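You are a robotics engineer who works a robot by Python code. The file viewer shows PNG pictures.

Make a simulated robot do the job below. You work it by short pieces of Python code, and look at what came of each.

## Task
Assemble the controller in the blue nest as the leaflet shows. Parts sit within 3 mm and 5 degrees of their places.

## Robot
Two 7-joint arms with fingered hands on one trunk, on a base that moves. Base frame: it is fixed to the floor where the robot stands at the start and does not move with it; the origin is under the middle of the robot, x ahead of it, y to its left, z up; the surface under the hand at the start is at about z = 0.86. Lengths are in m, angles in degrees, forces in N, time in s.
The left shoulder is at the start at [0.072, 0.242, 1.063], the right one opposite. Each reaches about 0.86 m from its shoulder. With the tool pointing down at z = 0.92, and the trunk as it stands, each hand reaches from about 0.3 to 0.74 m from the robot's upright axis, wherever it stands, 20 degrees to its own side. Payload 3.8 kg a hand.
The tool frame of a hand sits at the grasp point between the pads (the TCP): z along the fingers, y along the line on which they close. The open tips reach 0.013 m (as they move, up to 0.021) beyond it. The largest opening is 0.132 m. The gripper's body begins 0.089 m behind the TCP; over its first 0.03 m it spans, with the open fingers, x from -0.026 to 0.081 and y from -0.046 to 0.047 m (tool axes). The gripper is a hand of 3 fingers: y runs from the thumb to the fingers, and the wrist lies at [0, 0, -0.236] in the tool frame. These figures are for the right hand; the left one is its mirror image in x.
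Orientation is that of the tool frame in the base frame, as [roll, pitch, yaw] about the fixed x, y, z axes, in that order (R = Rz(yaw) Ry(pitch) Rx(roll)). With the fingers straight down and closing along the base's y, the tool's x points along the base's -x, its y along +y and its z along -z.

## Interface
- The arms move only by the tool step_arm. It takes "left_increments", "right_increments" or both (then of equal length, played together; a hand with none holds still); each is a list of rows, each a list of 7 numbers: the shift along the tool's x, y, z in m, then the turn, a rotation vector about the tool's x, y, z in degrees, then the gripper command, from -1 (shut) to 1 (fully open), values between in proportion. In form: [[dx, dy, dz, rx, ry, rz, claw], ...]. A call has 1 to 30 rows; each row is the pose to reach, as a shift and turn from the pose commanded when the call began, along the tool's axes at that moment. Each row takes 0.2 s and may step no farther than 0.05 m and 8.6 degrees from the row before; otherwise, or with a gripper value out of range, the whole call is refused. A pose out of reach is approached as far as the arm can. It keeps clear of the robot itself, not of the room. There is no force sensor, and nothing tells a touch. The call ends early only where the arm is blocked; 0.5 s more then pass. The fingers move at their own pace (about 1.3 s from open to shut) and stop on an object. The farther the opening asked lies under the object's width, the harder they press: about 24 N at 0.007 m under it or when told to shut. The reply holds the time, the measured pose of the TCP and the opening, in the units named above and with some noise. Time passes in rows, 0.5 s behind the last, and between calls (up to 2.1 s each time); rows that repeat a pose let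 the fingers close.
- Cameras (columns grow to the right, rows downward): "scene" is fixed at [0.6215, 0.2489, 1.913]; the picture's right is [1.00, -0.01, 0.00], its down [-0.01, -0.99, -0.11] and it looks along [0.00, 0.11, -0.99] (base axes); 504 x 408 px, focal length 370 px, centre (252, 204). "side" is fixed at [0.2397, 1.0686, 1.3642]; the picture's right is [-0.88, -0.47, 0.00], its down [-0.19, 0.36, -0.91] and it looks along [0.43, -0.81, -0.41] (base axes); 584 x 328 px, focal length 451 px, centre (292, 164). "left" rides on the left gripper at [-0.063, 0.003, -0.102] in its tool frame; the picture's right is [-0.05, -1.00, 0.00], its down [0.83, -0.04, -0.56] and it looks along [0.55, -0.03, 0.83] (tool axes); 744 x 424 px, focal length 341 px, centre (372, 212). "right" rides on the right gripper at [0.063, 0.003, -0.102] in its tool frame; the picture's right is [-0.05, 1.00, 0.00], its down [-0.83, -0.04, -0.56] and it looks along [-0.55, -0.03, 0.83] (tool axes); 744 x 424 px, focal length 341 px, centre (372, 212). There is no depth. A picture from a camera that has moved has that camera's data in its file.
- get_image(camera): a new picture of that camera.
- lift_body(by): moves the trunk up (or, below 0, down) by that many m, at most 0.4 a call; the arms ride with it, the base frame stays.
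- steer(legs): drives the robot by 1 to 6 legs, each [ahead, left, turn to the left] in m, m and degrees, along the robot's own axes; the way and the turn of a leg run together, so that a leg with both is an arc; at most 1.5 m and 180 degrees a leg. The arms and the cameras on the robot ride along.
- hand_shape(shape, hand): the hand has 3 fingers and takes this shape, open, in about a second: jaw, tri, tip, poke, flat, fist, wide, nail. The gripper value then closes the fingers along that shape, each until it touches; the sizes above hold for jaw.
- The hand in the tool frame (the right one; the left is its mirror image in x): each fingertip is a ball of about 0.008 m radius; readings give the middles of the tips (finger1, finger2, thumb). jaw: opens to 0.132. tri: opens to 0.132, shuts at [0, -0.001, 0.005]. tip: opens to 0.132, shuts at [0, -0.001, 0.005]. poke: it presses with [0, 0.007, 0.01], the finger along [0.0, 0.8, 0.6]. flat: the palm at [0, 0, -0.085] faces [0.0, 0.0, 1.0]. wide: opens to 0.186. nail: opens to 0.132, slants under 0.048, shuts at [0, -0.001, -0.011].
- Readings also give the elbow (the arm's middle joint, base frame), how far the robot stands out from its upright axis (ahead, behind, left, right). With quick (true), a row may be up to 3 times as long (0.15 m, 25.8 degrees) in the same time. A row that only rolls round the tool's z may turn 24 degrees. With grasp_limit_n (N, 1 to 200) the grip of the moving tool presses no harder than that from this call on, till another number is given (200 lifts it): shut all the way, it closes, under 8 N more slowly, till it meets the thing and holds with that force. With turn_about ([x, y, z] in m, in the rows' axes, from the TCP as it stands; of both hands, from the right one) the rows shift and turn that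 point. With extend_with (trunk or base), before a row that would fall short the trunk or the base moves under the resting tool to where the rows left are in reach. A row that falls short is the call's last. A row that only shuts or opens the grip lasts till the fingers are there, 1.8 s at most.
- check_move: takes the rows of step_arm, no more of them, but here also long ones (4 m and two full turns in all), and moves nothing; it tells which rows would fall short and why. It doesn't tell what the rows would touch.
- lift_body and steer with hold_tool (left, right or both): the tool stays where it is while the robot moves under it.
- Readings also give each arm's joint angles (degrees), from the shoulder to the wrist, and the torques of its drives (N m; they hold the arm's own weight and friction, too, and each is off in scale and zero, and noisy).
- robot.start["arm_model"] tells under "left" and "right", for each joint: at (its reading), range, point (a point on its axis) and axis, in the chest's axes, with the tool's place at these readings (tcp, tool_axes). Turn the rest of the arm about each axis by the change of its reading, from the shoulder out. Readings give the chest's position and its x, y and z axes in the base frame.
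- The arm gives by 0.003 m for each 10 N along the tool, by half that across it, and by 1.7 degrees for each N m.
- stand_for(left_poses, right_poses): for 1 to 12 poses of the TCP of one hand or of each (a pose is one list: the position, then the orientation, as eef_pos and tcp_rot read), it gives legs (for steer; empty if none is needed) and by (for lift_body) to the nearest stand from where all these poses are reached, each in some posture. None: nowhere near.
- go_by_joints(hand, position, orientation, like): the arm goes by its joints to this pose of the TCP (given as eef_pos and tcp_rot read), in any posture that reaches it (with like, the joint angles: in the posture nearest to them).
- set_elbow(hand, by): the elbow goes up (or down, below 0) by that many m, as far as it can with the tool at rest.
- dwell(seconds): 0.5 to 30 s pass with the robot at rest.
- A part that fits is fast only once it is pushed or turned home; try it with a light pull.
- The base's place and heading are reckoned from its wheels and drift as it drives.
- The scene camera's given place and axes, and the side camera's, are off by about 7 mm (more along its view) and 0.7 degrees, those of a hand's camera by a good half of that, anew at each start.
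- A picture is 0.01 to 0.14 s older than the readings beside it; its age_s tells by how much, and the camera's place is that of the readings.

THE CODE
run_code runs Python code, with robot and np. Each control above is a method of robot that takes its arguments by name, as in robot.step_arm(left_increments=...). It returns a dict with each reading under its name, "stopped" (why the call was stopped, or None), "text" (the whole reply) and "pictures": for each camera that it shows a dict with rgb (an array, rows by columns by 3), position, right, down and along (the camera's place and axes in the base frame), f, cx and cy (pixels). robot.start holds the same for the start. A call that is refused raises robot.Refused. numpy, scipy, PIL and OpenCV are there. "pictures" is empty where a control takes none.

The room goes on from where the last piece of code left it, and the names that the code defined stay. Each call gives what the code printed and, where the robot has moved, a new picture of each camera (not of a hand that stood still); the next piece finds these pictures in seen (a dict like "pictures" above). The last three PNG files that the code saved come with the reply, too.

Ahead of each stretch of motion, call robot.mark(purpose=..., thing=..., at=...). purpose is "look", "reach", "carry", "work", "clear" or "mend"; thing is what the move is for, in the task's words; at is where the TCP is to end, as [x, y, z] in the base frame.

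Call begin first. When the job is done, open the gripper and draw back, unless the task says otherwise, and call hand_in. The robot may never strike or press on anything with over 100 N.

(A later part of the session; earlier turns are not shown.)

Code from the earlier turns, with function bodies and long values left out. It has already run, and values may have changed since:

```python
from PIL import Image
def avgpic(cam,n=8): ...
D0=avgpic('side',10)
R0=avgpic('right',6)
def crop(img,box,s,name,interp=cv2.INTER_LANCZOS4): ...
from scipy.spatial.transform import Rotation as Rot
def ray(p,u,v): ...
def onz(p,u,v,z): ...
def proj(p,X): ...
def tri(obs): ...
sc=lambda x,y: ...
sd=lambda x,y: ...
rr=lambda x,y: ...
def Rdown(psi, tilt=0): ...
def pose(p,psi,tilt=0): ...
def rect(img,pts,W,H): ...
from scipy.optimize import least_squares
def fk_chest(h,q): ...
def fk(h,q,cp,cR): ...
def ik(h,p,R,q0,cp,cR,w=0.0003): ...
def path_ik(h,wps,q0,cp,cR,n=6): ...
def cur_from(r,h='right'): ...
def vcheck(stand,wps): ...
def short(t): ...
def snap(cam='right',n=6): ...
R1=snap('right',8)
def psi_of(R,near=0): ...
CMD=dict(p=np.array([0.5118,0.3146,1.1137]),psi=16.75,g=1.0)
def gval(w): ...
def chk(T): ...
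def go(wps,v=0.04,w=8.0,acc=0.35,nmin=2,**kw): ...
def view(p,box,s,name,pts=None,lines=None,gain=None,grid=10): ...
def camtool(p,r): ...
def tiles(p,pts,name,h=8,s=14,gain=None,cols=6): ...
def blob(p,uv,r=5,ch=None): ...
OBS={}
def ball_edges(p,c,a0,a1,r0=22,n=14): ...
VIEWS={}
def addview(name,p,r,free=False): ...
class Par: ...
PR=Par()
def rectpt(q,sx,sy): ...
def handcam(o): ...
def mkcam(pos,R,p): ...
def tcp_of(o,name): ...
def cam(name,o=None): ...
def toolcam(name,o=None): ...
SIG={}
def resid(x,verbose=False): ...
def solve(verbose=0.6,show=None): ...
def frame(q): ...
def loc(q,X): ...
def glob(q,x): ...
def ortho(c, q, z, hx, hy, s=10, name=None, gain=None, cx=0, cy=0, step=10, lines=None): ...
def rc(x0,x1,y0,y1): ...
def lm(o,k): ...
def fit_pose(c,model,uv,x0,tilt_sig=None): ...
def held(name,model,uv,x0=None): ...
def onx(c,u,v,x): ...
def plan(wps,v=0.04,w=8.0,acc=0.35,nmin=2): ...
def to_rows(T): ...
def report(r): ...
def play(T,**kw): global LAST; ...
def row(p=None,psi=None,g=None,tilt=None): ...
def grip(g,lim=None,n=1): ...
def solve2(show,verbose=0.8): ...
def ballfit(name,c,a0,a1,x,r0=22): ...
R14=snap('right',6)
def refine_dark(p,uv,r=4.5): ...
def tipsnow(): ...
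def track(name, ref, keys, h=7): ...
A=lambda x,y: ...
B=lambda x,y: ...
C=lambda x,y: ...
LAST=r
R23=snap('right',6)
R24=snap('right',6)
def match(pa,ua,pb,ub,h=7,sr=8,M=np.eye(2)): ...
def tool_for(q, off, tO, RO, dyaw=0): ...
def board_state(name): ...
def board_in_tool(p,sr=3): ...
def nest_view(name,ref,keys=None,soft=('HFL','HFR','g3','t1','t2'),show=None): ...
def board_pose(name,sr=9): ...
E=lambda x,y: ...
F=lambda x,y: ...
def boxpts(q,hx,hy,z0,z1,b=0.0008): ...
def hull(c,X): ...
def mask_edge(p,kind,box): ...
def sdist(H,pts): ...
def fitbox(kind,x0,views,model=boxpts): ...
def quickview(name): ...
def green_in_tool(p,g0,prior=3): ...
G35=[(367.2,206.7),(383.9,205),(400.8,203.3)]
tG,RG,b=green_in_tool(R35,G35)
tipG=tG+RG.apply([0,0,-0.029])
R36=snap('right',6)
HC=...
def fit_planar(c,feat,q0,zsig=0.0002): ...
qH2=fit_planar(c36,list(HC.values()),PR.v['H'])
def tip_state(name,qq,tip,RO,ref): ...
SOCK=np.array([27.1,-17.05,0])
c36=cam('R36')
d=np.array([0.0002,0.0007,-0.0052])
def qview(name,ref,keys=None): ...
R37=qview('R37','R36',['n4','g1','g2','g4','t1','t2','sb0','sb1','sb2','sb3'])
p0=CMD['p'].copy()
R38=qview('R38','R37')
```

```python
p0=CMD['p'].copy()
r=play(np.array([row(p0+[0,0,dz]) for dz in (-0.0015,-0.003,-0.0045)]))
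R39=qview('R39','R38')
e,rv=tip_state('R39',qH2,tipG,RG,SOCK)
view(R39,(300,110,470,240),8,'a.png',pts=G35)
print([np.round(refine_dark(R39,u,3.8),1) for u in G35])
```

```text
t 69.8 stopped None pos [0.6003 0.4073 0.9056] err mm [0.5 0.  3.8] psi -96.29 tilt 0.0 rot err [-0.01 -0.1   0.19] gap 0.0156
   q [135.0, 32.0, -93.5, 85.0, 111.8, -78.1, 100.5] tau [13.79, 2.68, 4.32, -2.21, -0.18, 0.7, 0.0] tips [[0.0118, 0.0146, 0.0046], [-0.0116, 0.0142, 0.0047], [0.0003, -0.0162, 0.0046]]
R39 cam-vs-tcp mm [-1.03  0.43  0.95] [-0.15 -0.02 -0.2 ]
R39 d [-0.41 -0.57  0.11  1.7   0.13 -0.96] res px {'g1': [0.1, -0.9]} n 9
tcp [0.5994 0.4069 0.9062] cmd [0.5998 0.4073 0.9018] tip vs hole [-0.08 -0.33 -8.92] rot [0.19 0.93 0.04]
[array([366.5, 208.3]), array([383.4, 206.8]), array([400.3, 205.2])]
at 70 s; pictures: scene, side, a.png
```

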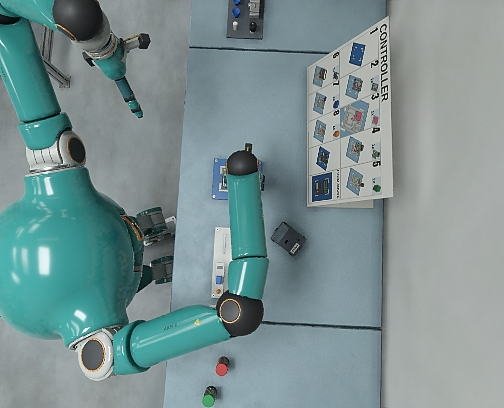

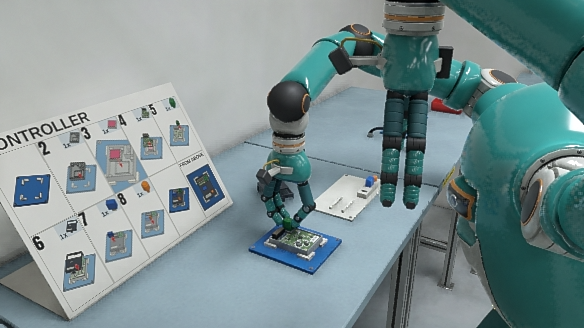

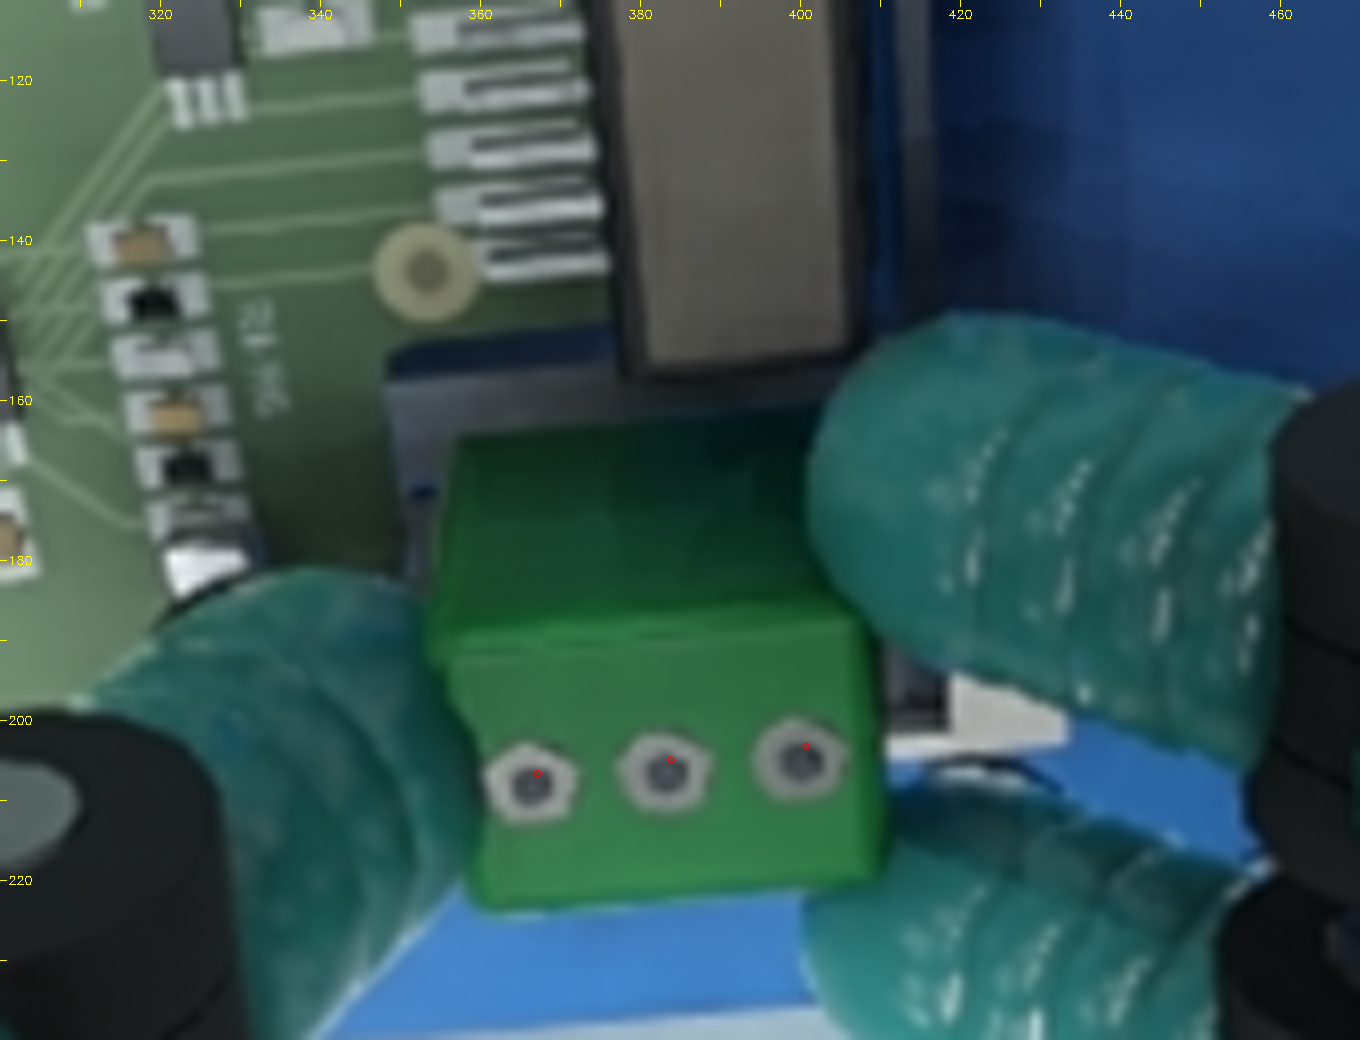

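```python
p0=CMD['p'].copy()
r=play(np.array([row(p0+[0,0,dz]) for dz in (-0.001,-0.0022,-0.0035)]),grasp_limit_n=20)
R40=qview('R40','R39')
e,rv=tip_state('R40',qH2,tipG,RG,SOCK)
view(R40,(300,110,470,240),8,'a.png',pts=G35)
def green_height(name,g0):
    c=cam(name); uv=[refine_dark(VIEWS[name]['p'],u,3.8) for u in g0]
    print(np.round(uv,1).tolist())
    for y in (-0.0174,):
        o,d=ray(c,*uv[1]); o=loc(qH2,o); d=Rot.from_euler('z',-qH2[3]).apply(d); print('screw at y=%.1f'%(y*1000),(o+d*(y-o[1])/d[1])*1000)
for n in ('R38','R39','R40'): green_height(n,[(u[0]-0.5,u[1]+1.5) for u in G35] if n!='R38' else G35)
```

```text
t 70.8 stopped None pos [0.6002 0.4062 0.9048] err mm [ 0.4 -1.1  6.5] psi -96.29 tilt 0.0 rot err [ 0.09 -0.11  0.19] gap 0.0162
   q [136.5, 32.2, -95.0, 85.3, 113.1, -77.0, 100.1] tau [11.65, 2.19, 2.47, -1.16, -0.31, 0.76, -0.02] tips [[0.0118, 0.0148, 0.0038], [-0.0126, 0.0125, 0.0036], [0.0002, -0.0145, 0.0035]]
R40 cam-vs-tcp mm [-0.34  0.18  0.89] [-0.1   0.01 -0.09]
R40 d [-0.67  0.47 -0.05  2.4  -0.58 -2.63] res px {'g1': [0.2, -0.8], 't1': [-0.6, 0.1]} n 9
tcp [0.5994 0.4068 0.9052] cmd [0.5998 0.4073 0.8983] tip vs hole [-0.07 -0.43 -9.91] rot [0.36 0.9  0.  ]
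[[367.5, 206.8], [384.4, 205.2], [401.2, 203.5]]
screw at y=-17.4 [ 27.4742 -17.4     22.3057]
[[366.5, 208.3], [383.4, 206.8], [400.3, 205.2]]
screw at y=-17.4 [ 27.2475 -17.4     21.2534]
[[366.8, 209.4], [383.7, 207.7], [400.7, 206.2]]
screw at y=-17.4 [ 27.3238 -17.4     21.2239]
at 71 s; pictures: scene, side, a.png
```

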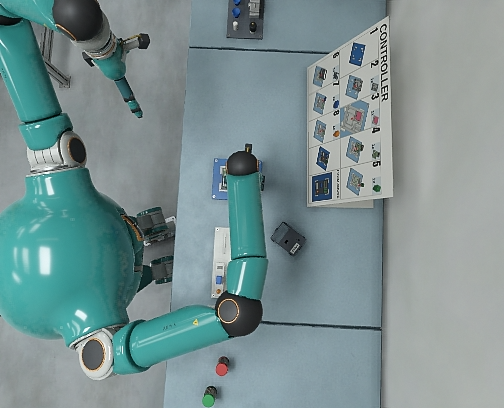

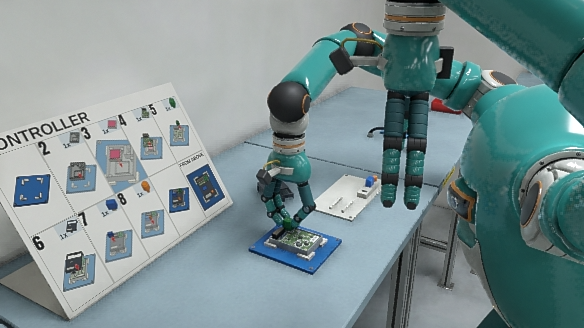

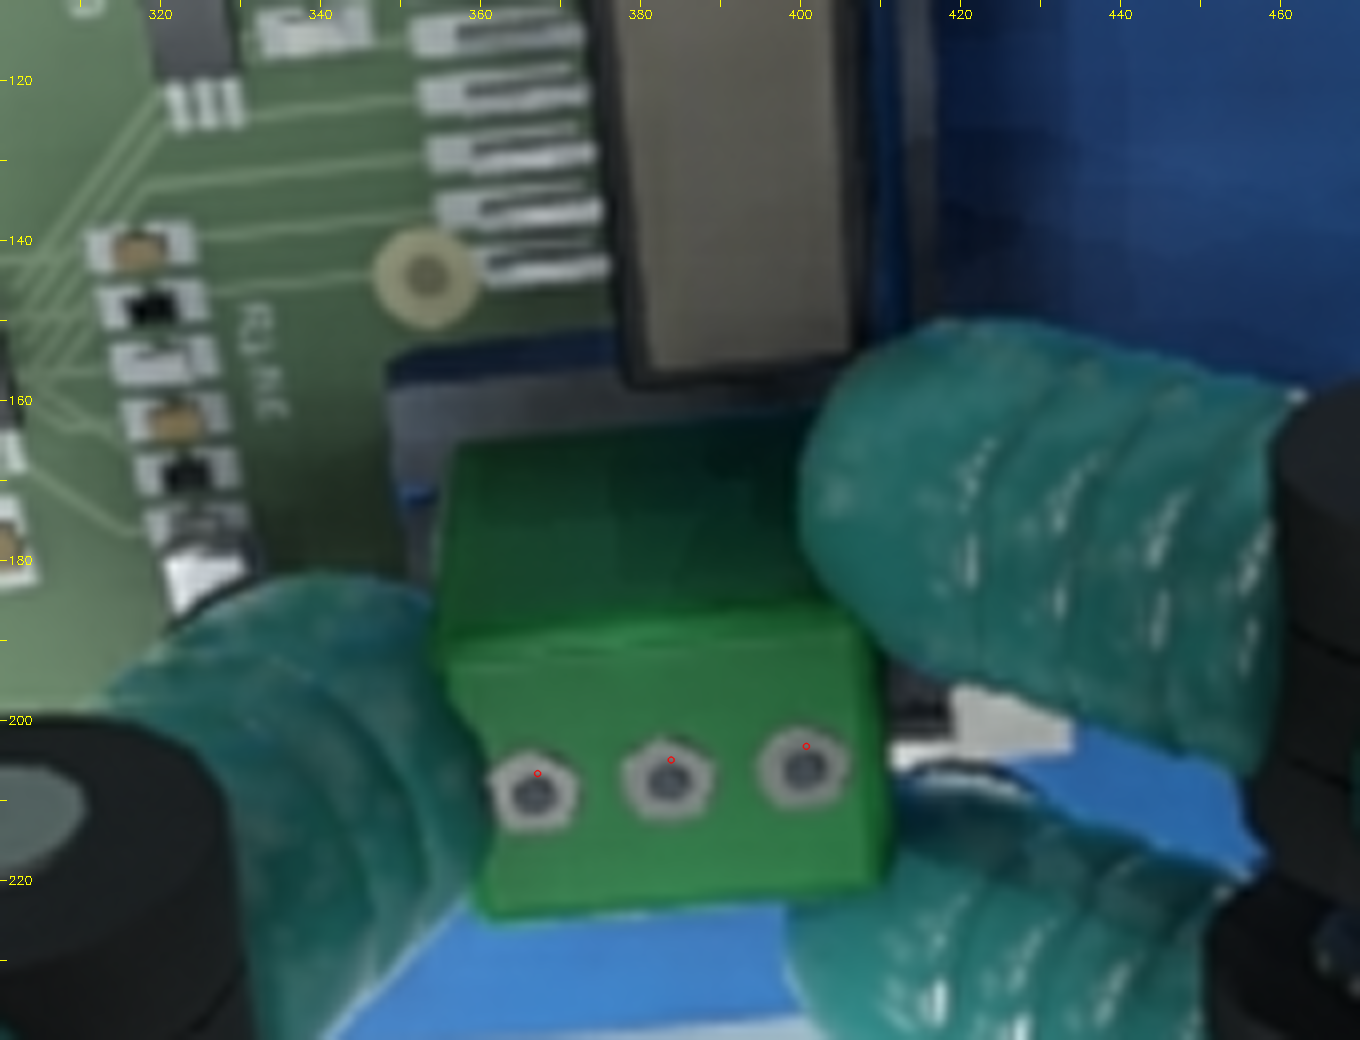

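```python
p0=CMD['p'].copy()
r=play(np.array([row([p0[0],p0[1],z]) for z in (0.9025,0.906,0.9085)]),grasp_limit_n=10)
p=snap('right',6); R41=p; addview('R41',p,LAST); OBS['R41']=track('R41','R38',['n4','g1','g2','g4','t1','t2']); quickview('R41')
green_height('R41',G35)
tr=track('R41','R38',['sb0','sb1','sb3'])
print({k:np.round(np.array(v)-proj(cam('R41'),PR.v[k]),2) for k,v in tr.items()}, tcp_of(PR.v,'R41')[0])
view(R41,(300,110,470,240),8,'a.png',pts=G35+[proj(cam('R41'),PR.v['sb1']),proj(cam('R41'),glob(qH2,[0.0146,-0.0066,0]))])
```

```text
t 71.8 stopped None pos [0.5991 0.4059 0.9092] err mm [-0.7 -1.4  0.7] psi -96.29 tilt 0.0 rot err [-0.1   0.01  0.19] gap 0.0157
   q [136.8, 32.4, -94.7, 85.3, 113.3, -77.6, 100.1] tau [16.74, 3.81, 5.42, -2.44, 0.08, 0.07, 0.0] tips [[0.0118, 0.0154, 0.0042], [-0.0122, 0.0137, 0.005], [0.0006, -0.0165, 0.0039]]
R41 cam-vs-tcp mm [-0.26  0.25  0.26] [-0.04  0.04 -0.14]
lost g4 0.84
R41 d [ 0.54  0.19 -0.14  0.43  0.26 -1.93] res px {} n 5
[[366.1, 207.1], [382.7, 205.6], [399.7, 204.1]]
screw at y=-17.4 [ 27.231  -17.4     24.5671]
{'sb0': array([-1.,  3.]), 'sb1': array([0.25, 3.25]), 'sb3': array([0. , 3.5])} [0.5995 0.4062 0.9092]
at 72 s; pictures: scene, right, side, a.png
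```

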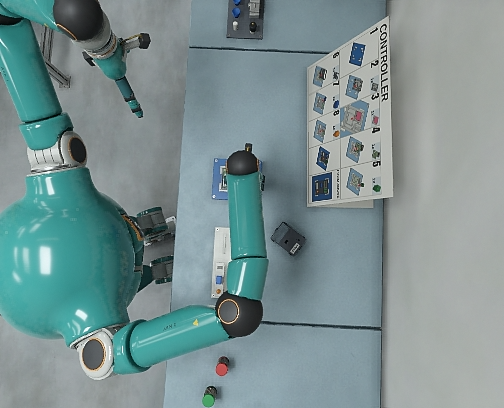

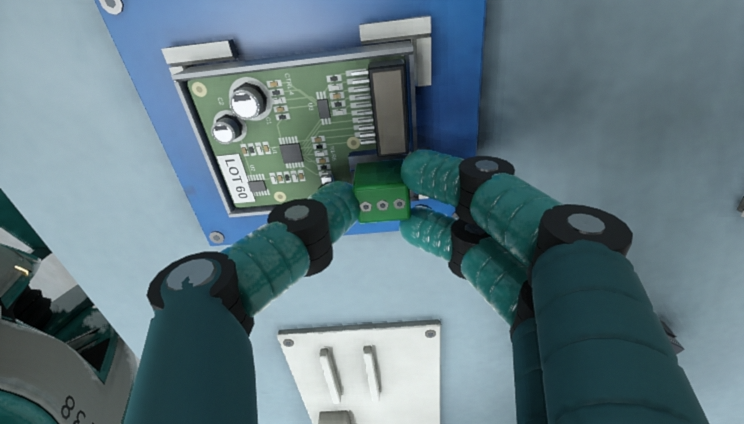

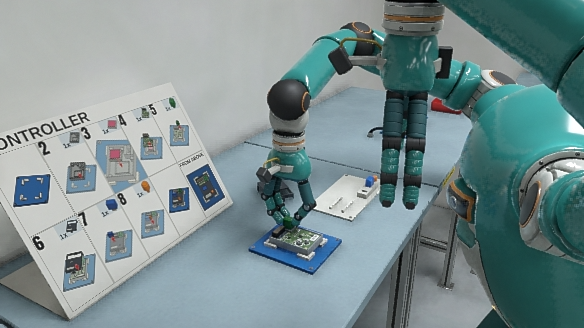

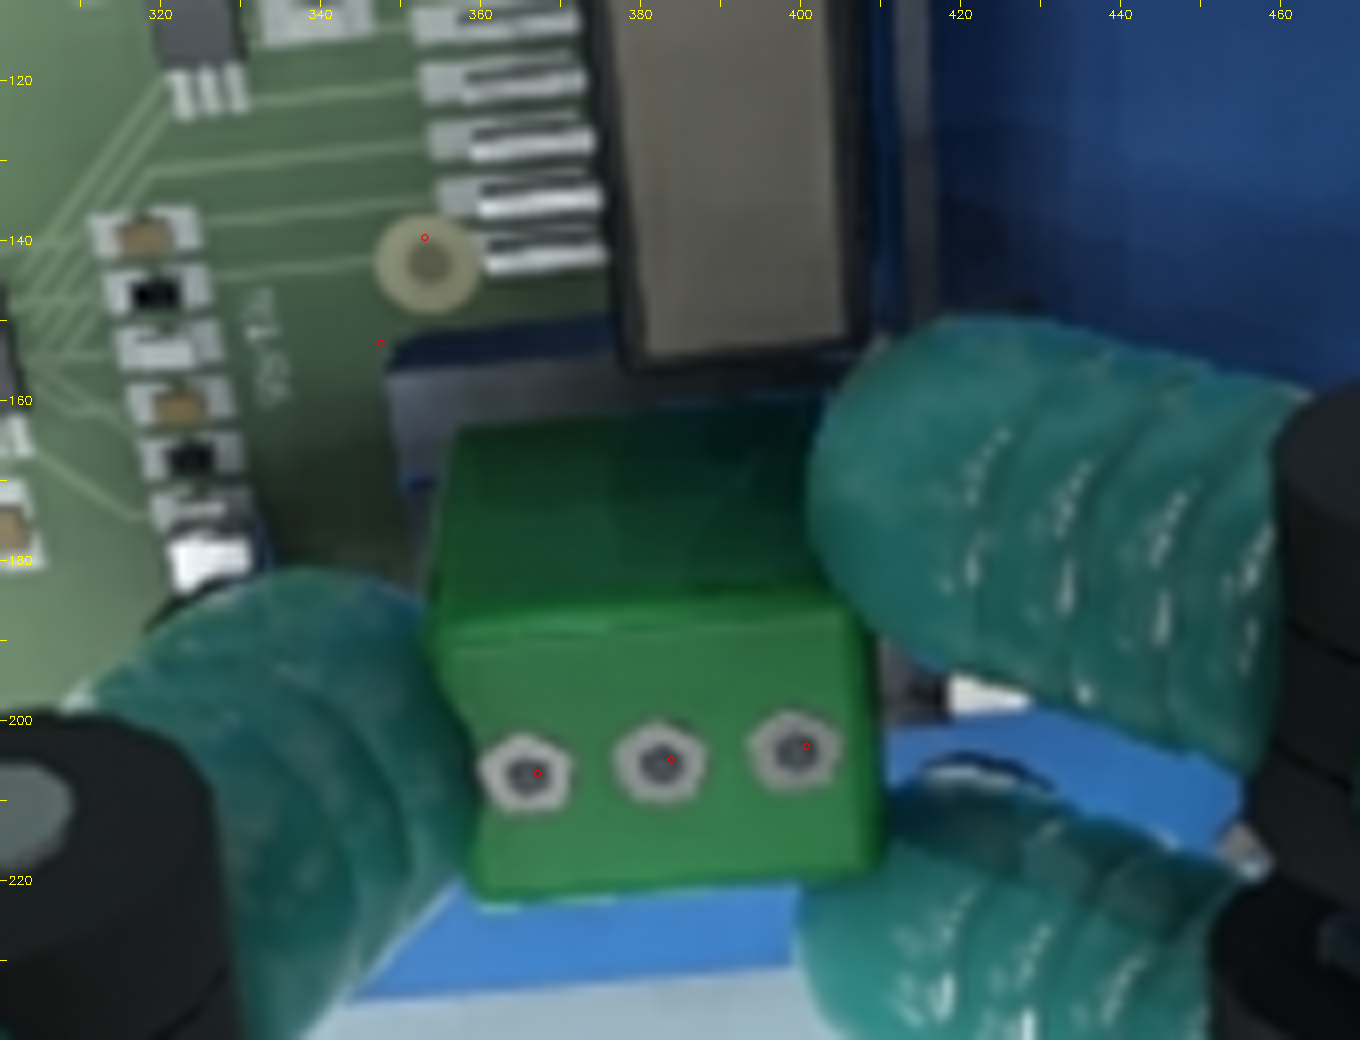

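```python
p0=CMD['p'].copy(); p1=np.array([p0[0]+0.0002,p0[1]+0.0004,0.9048])
robot.mark(purpose="clear",thing="green terminal block",at=[float(p1[0]),float(p1[1]),0.935])
r=play(np.array([row((p0+p1)/2),row(p1),row(p1,g=gval(0.032))]),grasp_limit_n=200)
R42=snap('right',6); addview('R42',R42,LAST)
a=view(R23,(555,0,744,200),5,None,gain=(0,170,0.7)); b=view(R24,(575,0,744,215),5,None,gain=(0,170,0.7))
Image.fromarray(np.hstack([a[:1000],b[:1000]])).save('a.png')
a=view(R1,(240,183,338,268),9,None,gain=(0,170,0.7)); b=view(R0,(515,270,585,340),10,None,gain=(0,170,0.7))
Image.fromarray(np.hstack([a[:700],b])).save('b.png')
a=view(D0,(250,172,302,210),17,None,gain=(0,170,0.7)); b=view(R14,(480,335,600,424),7,None,gain=(0,170,0.7))
Image.fromarray(np.hstack([a[:620],b[:620]])).save('c.png')
```

```text
t 73.4 stopped None pos [0.6012 0.4063 0.9061] err mm [ 1.2 -1.4  1.3] psi -96.29 tilt 0.0 rot err [-0.1   0.01  0.19] gap 0.0313
   q [136.5, 32.3, -94.7, 85.3, 113.1, -77.4, 100.1] tau [16.39, 3.82, 5.3, -2.12, 0.01, 0.14, 0.02] tips [[0.0124, 0.0241, 0.0056], [-0.0113, 0.0251, 0.0055], [0.0, -0.0236, 0.0034]]
R42 cam-vs-tcp mm [-1.32  0.8   1.42] [-0.01 -0.01 -0.09]
at 73 s; pictures: scene, right, side, a.png, b.png, c.png
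```

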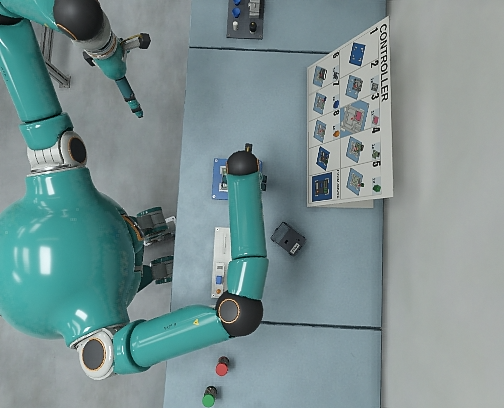

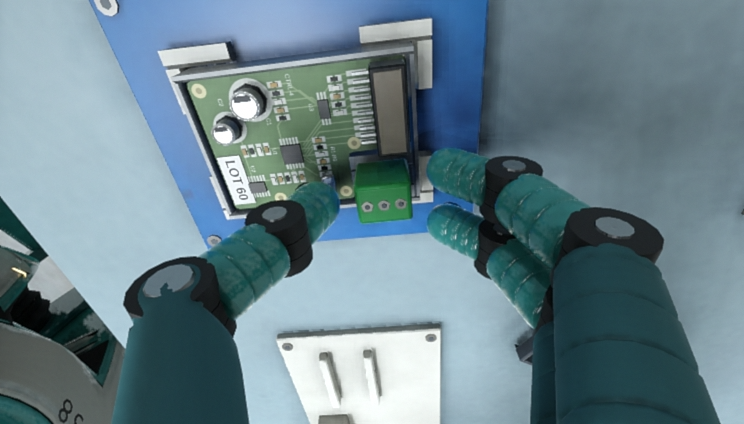

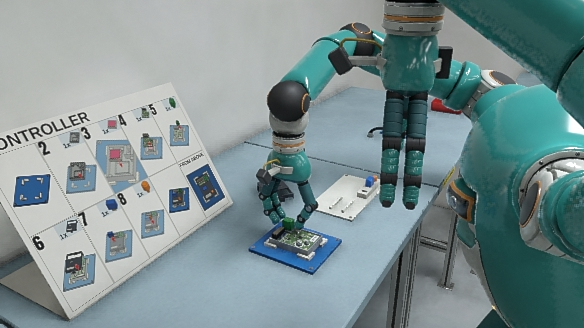

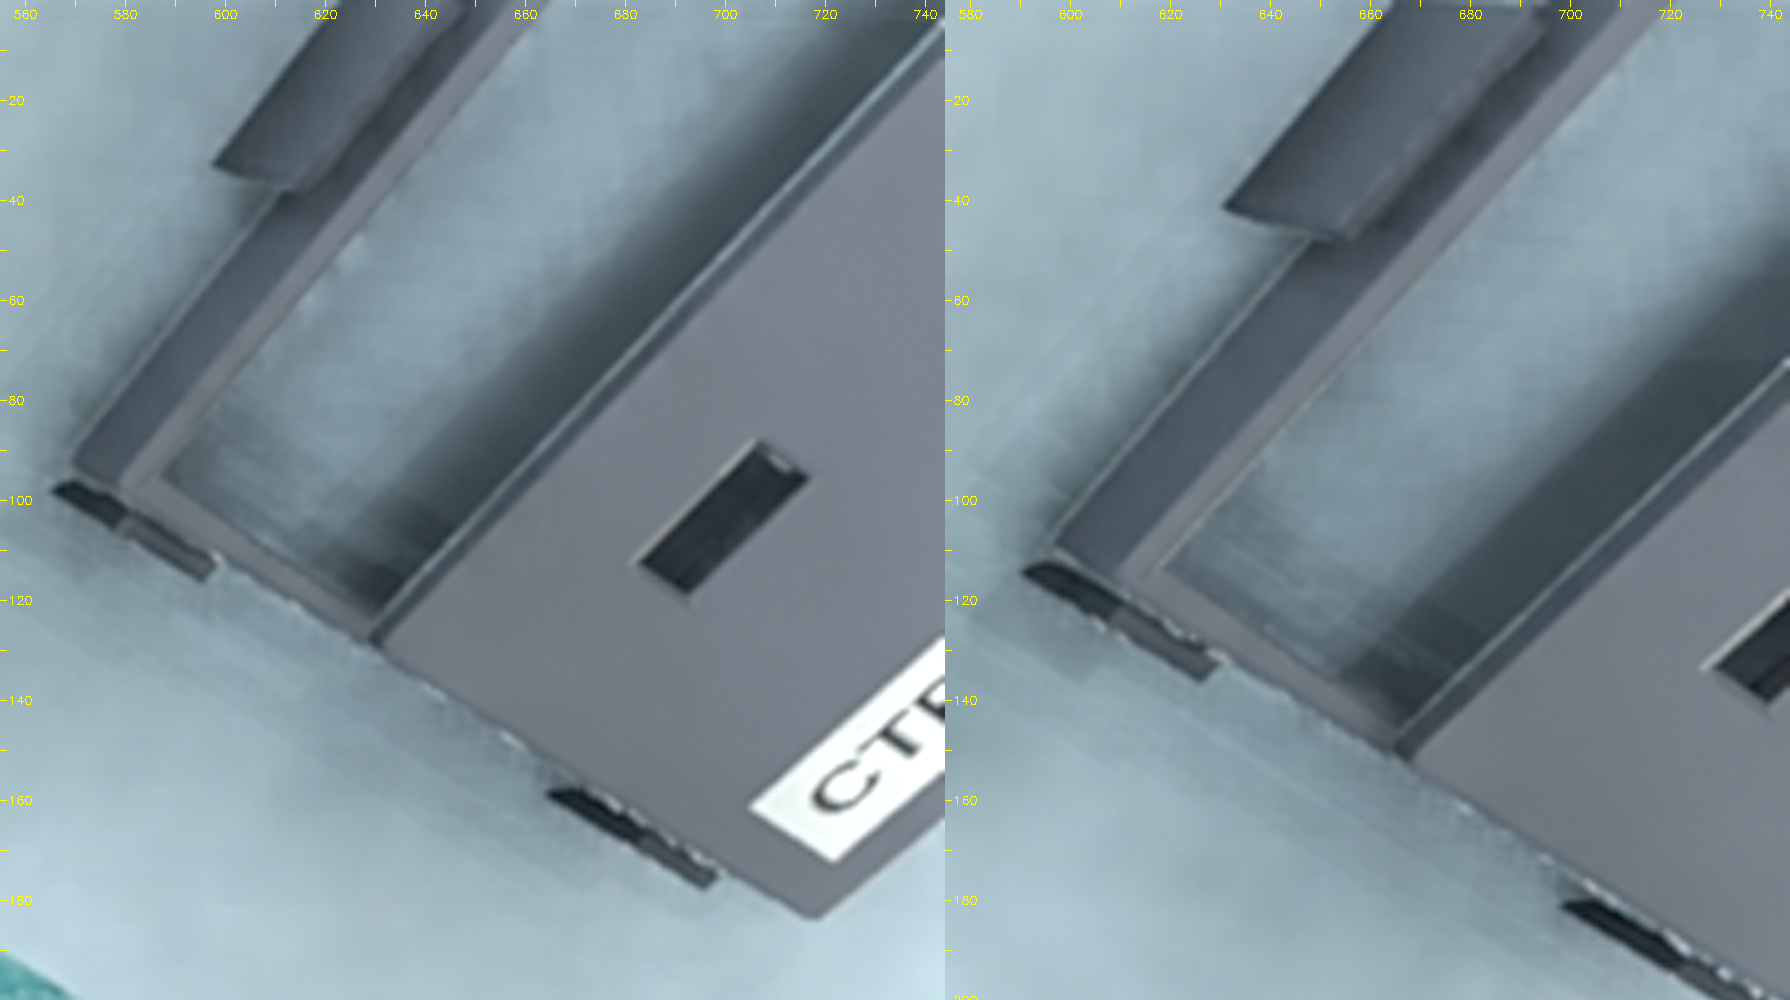

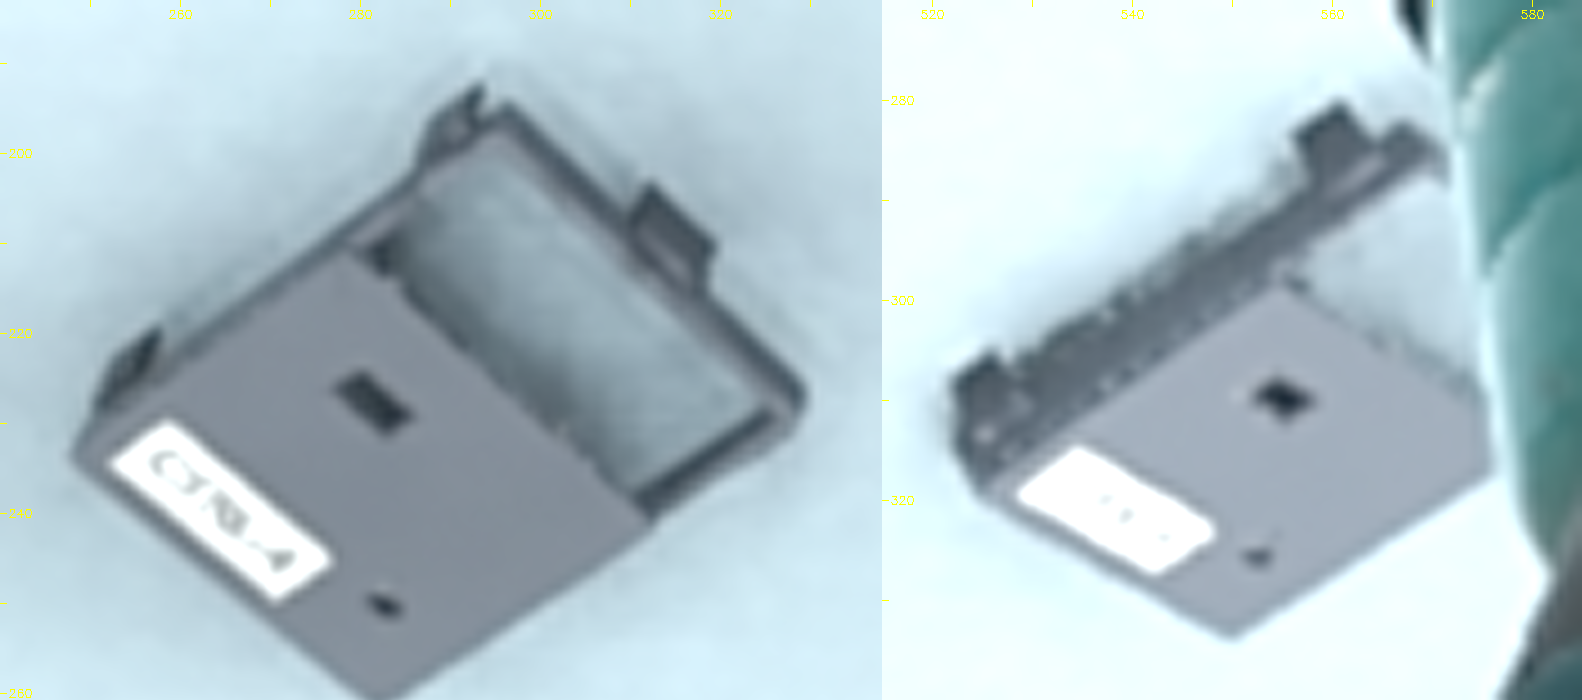

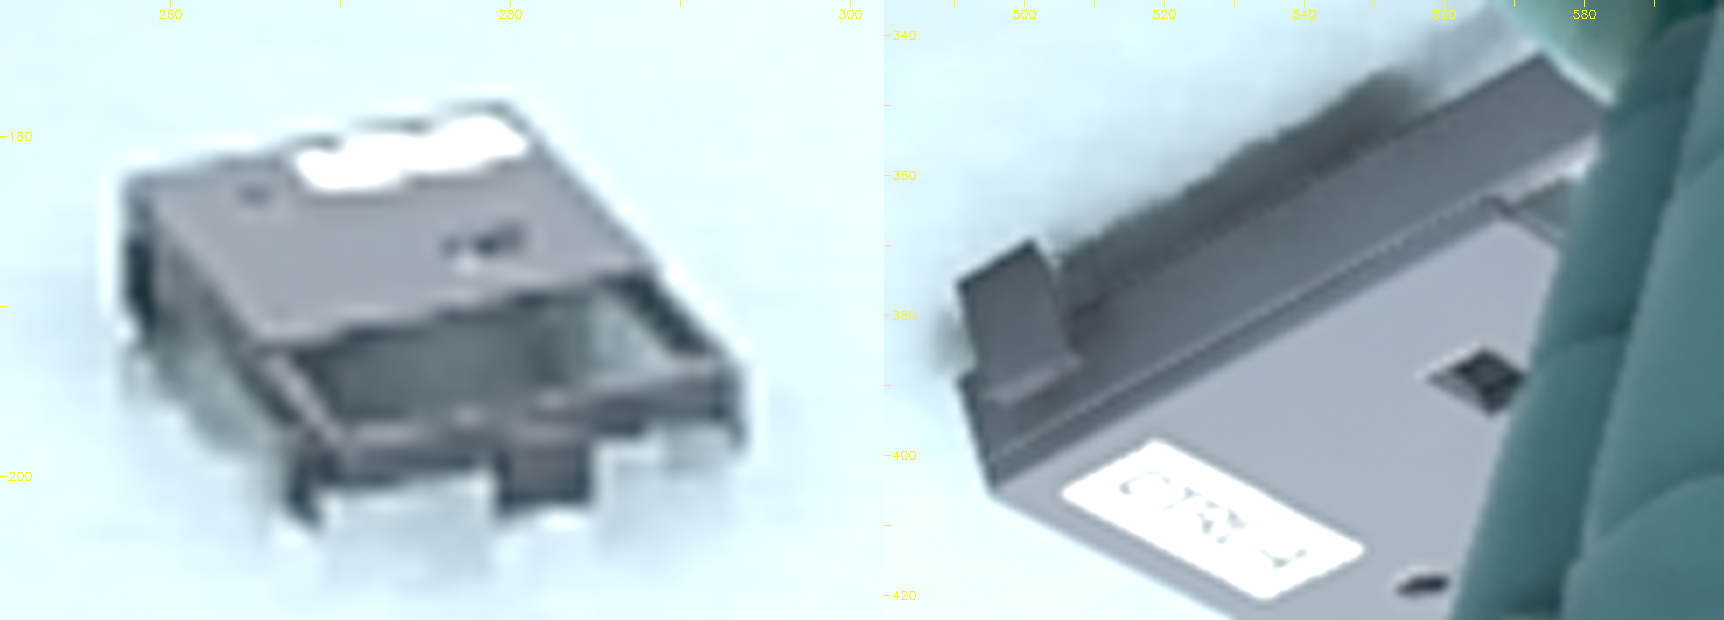

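```python
c0,c1,c14,c23,c24,cD,cS=[cam(n) for n in ('R0','R1','R14','R23','R24','D0','S0')]
a23=lambda x,y:(c23,555+x/5,y/5); a24=lambda x,y:(c24,575+(x-945)/5,y/5); a1=lambda x,y:(c1,240+x/9,183+y/9); a0=lambda x,y:(c0,515+(x-882)/10,270+y/10); a14=lambda x,y:(c14,480+(x-884)/7,335+y/7)
cp_=dict(A=[a1(68,455),a23(816,921),a14(992,497),a0(980,496)],B=[a1(346,250),a23(382,648),a14(1500,221)],C=[a1(383,712),a0(1230,640)],
  labNL=[a1(106,463),a23(833,863),a14(1060,492)],labFL=[a1(167,419),a23(748,806),a14(1156,439)],labNR=[a1(276,603),a14(1266,601)],labFR=[a1(334,560),a14(1366,549)],
  holeFL=[a1(364,371),a23(635,563),a14(1483,348)],holeNL=[a1(332,392),a23(688,599),a14(1426,378)],holeFR=[a1(415,416),a23(756,438)],holeNR=[a1(388,438),a23(811,477)],
  E=[a1(500,128),a23(116,496)],Ebot=[a1(508,102),a23(68,472)],tabLF_botF=[a1(485,85),a23(51,490)],tabLN_botF=[a1(160,325),a23(544,795),a14(1030,240)],tabF_botL=[a1(652,182),a23(212,164)],
  tabLN_topN=[a23(708,891),a14(1004,404)])
CP={}
for k,o in cp_.items():
    X,e=tri(o); CP[k]=X; print(k,X,np.round(np.abs(e).max(),1))
v=CP['B']-CP['A']; yaw=np.arctan2(v[1],v[0]); print('yaw',np.degrees(yaw))
zt=np.mean([CP[k][2] for k in ('A','B','labNL','labFL','labNR','labFR')])
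qc=np.r_[CP['A'][:2]+Rot.from_euler('z',yaw).apply([0.042,-0.03,0])[:2],zt,yaw]; print(qc)
for k in CP: print(k,np.round(loc(qc,CP[k])*1000,1))
a=ortho(c1,qc,zt,52,40,9,None,gain=(0,170,0.7),lines=[rc(-42,42,-30,30)]); b=ortho(c23,qc,zt,52,40,9,None,gain=(0,170,0.7),lines=[rc(-42,42,-30,30)])
Image.fromarray(np.hstack([a,b])).save('a.png')
```

```text
A [0.7329 0.2051 0.8805] 0.7
B [0.6902 0.2392 0.8798] 0.4
C [0.771  0.2514 0.8787] 0.1
labNL [0.7324 0.2109 0.8807] 0.8
labFL [0.7236 0.2182 0.8802] 0.9
labNR [0.7515 0.2352 0.8811] 0.1
labFR [0.7421 0.2424 0.8808] 0.0
holeFL [0.7084 0.2432 0.8804] 0.7
holeNL [0.7129 0.2394 0.8807] 0.4
holeFR [0.7164 0.2506 0.878 ] 0.3
holeNR [0.7189 0.2478 0.8808] 0.6
E [0.6668 0.2566 0.8799] 1.3
Ebot [0.667  0.2564 0.8725] 0.3
tabLF_botF [0.6695 0.2524 0.8652] 0.2
tabLN_botF [0.721  0.2118 0.8625] 0.6
tabF_botL [0.6793 0.2761 0.8652] 0.2
tabLN_topN [0.7275 0.2067 0.8752] 0.4
yaw 141.39417682508474
[0.7188 0.2548 0.8805 2.4678]
A [-42.  30.   0.]
B [12.5 30.  -0.8]
C [-42.9 -30.   -1.8]
labNL [-38.   25.8   0.2]
labFL [-26.6  25.6  -0.3]
labNR [-37.9  -5.1   0.6]
labFR [-26.   -4.9   0.3]
holeFL [ 0.9 15.6 -0.1]
holeNL [-5.  15.7  0.1]
holeFR [-0.8  4.7 -2.5]
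holeNR [-4.5  5.4  0.3]
E [41.7 31.  -0.7]
Ebot [41.5 31.  -8. ]
tabLF_botF [ 37.   32.6 -15.4]
tabLN_botF [-28.6  32.2 -18. ]
tabF_botL [ 44.2   8.  -15.3]
tabLN_topN [-36.9  32.1  -5.3]
at 73 s; pictures: a.png
```

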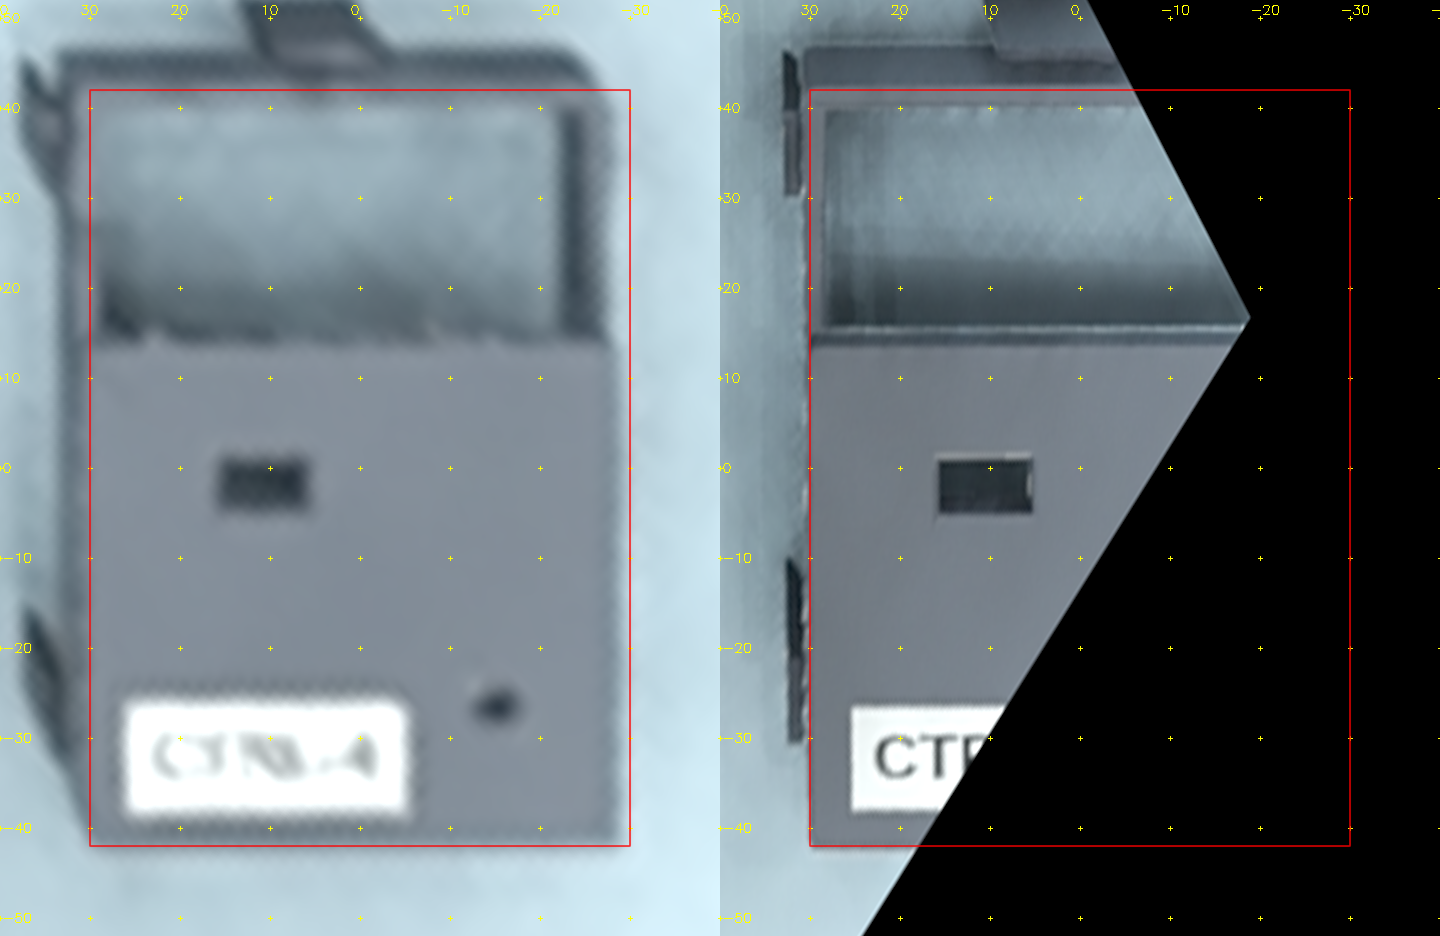

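```python
import inspect
ps=snap('scene',4); pd=snap('side',4)
view(ps,(170,110,400,290),5,'a.png')
view(pd,(0,0,584,328),2,'b.png')
print(CP.keys() if hasattr(CP,'keys') else CP)
```

```text
dict_keys(['A', 'B', 'C', 'labNL', 'labFL', 'labNR', 'labFR', 'holeFL', 'holeNL', 'holeFR', 'holeNR', 'E', 'Ebot', 'tabLF_botF', 'tabLN_botF', 'tabF_botL', 'tabLN_topN'])
at 73 s; pictures: a.png, b.png
```

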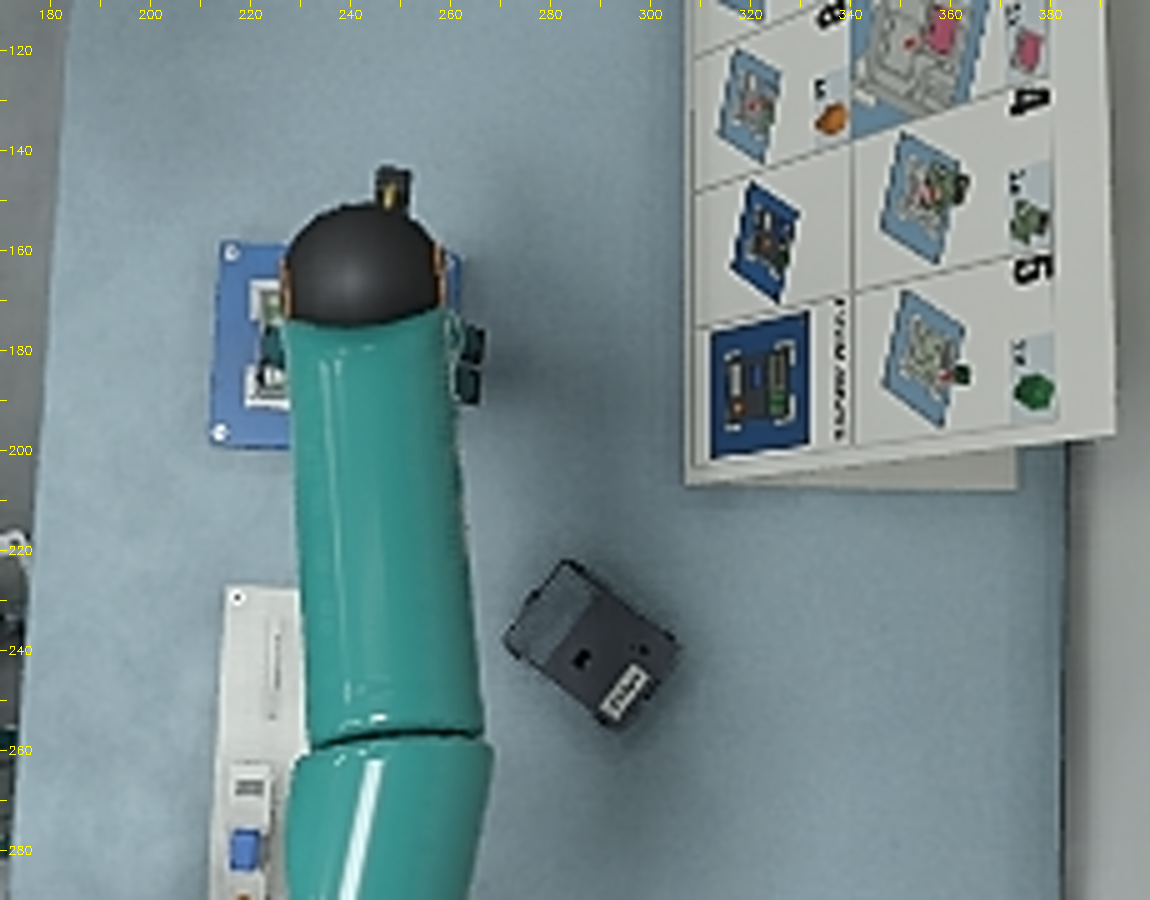

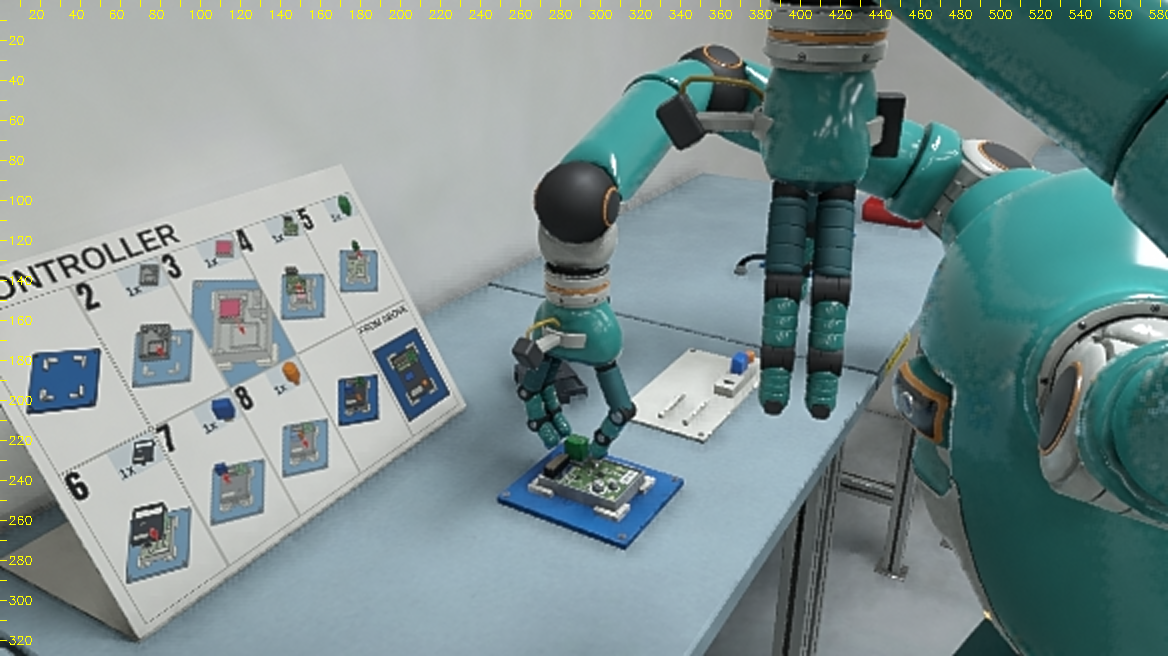

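```python
for k,v in CP.items(): print(k,np.round(loc(qc,v)*1000,1))
print(qc)
for n in VIEWS:
    c=cam(n); X=np.array([qc[0],qc[1],0.875]); d=X-c['position']
    uv=proj(c,X)
    if d@c['along']>0 and 0<uv[0]<744 and 0<uv[1]<424: print(n,np.round(uv),'dist %.3f'%np.linalg.norm(d),'cam in cover frame',np.round(loc(qc,c['position'])*1000))
```

```text
A [-42.  30.   0.]
B [12.5 30.  -0.8]
C [-42.9 -30.   -1.8]
labNL [-38.   25.8   0.2]
labFL [-26.6  25.6  -0.3]
labNR [-37.9  -5.1   0.6]
labFR [-26.   -4.9   0.3]
holeFL [ 0.9 15.6 -0.1]
holeNL [-5.  15.7  0.1]
holeFR [-0.8  4.7 -2.5]
holeNR [-4.5  5.4  0.3]
E [41.7 31.  -0.7]
Ebot [41.5 31.  -8. ]
tabLF_botF [ 37.   32.6 -15.4]
tabLN_botF [-28.6  32.2 -18. ]
tabF_botL [ 44.2   8.  -15.3]
tabLN_topN [-36.9  32.1  -5.3]
[0.7188 0.2548 0.8805 2.4678]
R0 [559. 309.] dist 0.593 cam in cover frame [163. 456. 337.]
R1 [290. 230.] dist 0.439 cam in cover frame [237. 136. 338.]
R10 [578. 395.] dist 0.275 cam in cover frame [ 86. 234. 111.]
R11 [585. 406.] dist 0.273 cam in cover frame [ 86. 234. 105.]
R12 [563. 363.] dist 0.287 cam in cover frame [ 86. 235. 134.]
R13 [565. 364.] dist 0.287 cam in cover frame [ 86. 236. 133.]
R14 [575. 386.] dist 0.278 cam in cover frame [ 86. 235. 116.]
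R17 [582. 393.] dist 0.277 cam in cover frame [ 84. 236. 112.]
R18 [151. 403.] dist 0.310 cam in cover frame [284.  -0. 118.]
R22 [211. 364.] dist 0.316 cam in cover frame [274.   7. 151.]
R23 [710.  74.] dist 0.195 cam in cover frame [129.  35. 136.]
R26 [715.  81.] dist 0.193 cam in cover frame [130.  34. 133.]
R27 [565. 386.] dist 0.302 cam in cover frame [ 240. -124.  129.]
R28 [564. 388.] dist 0.298 cam in cover frame [ 237. -123.  126.]
R29 [565. 392.] dist 0.297 cam in cover frame [ 237. -124.  124.]
R30 [567. 395.] dist 0.296 cam in cover frame [ 237. -124.  122.]
R31 [567. 397.] dist 0.297 cam in cover frame [ 238. -125.  121.]
R36 [586. 332.] dist 0.287 cam in cover frame [ 223. -101.  144.]
R37 [589. 339.] dist 0.285 cam in cover frame [ 224. -101.  140.]
R38 [597. 349.] dist 0.281 cam in cover frame [ 224. -100.  131.]
R39 [599. 352.] dist 0.280 cam in cover frame [ 224. -100.  129.]
R40 [600. 354.] dist 0.279 cam in cover frame [ 223. -100.  128.]
R41 [596. 347.] dist 0.280 cam in cover frame [ 223. -100.  132.]
R42 [596. 351.] dist 0.279 cam in cover frame [ 223. -101.  130.]
at 73 s; pictures: none, as the robot has not moved
```

```python
a=view(VIEWS['R23']['p'],(600,10,744,150),7,'a.png',gain=(0,170,0.7))
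b=view(VIEWS['R42']['p'],(520,300,680,410),7,'b.png',gain=(0,170,0.7))
c=view(VIEWS['R12']['p'],(480,320,640,424),7,'c.png',gain=(0,170,0.7))
```

```text
at 73 s; pictures: a.png, b.png, c.png
```

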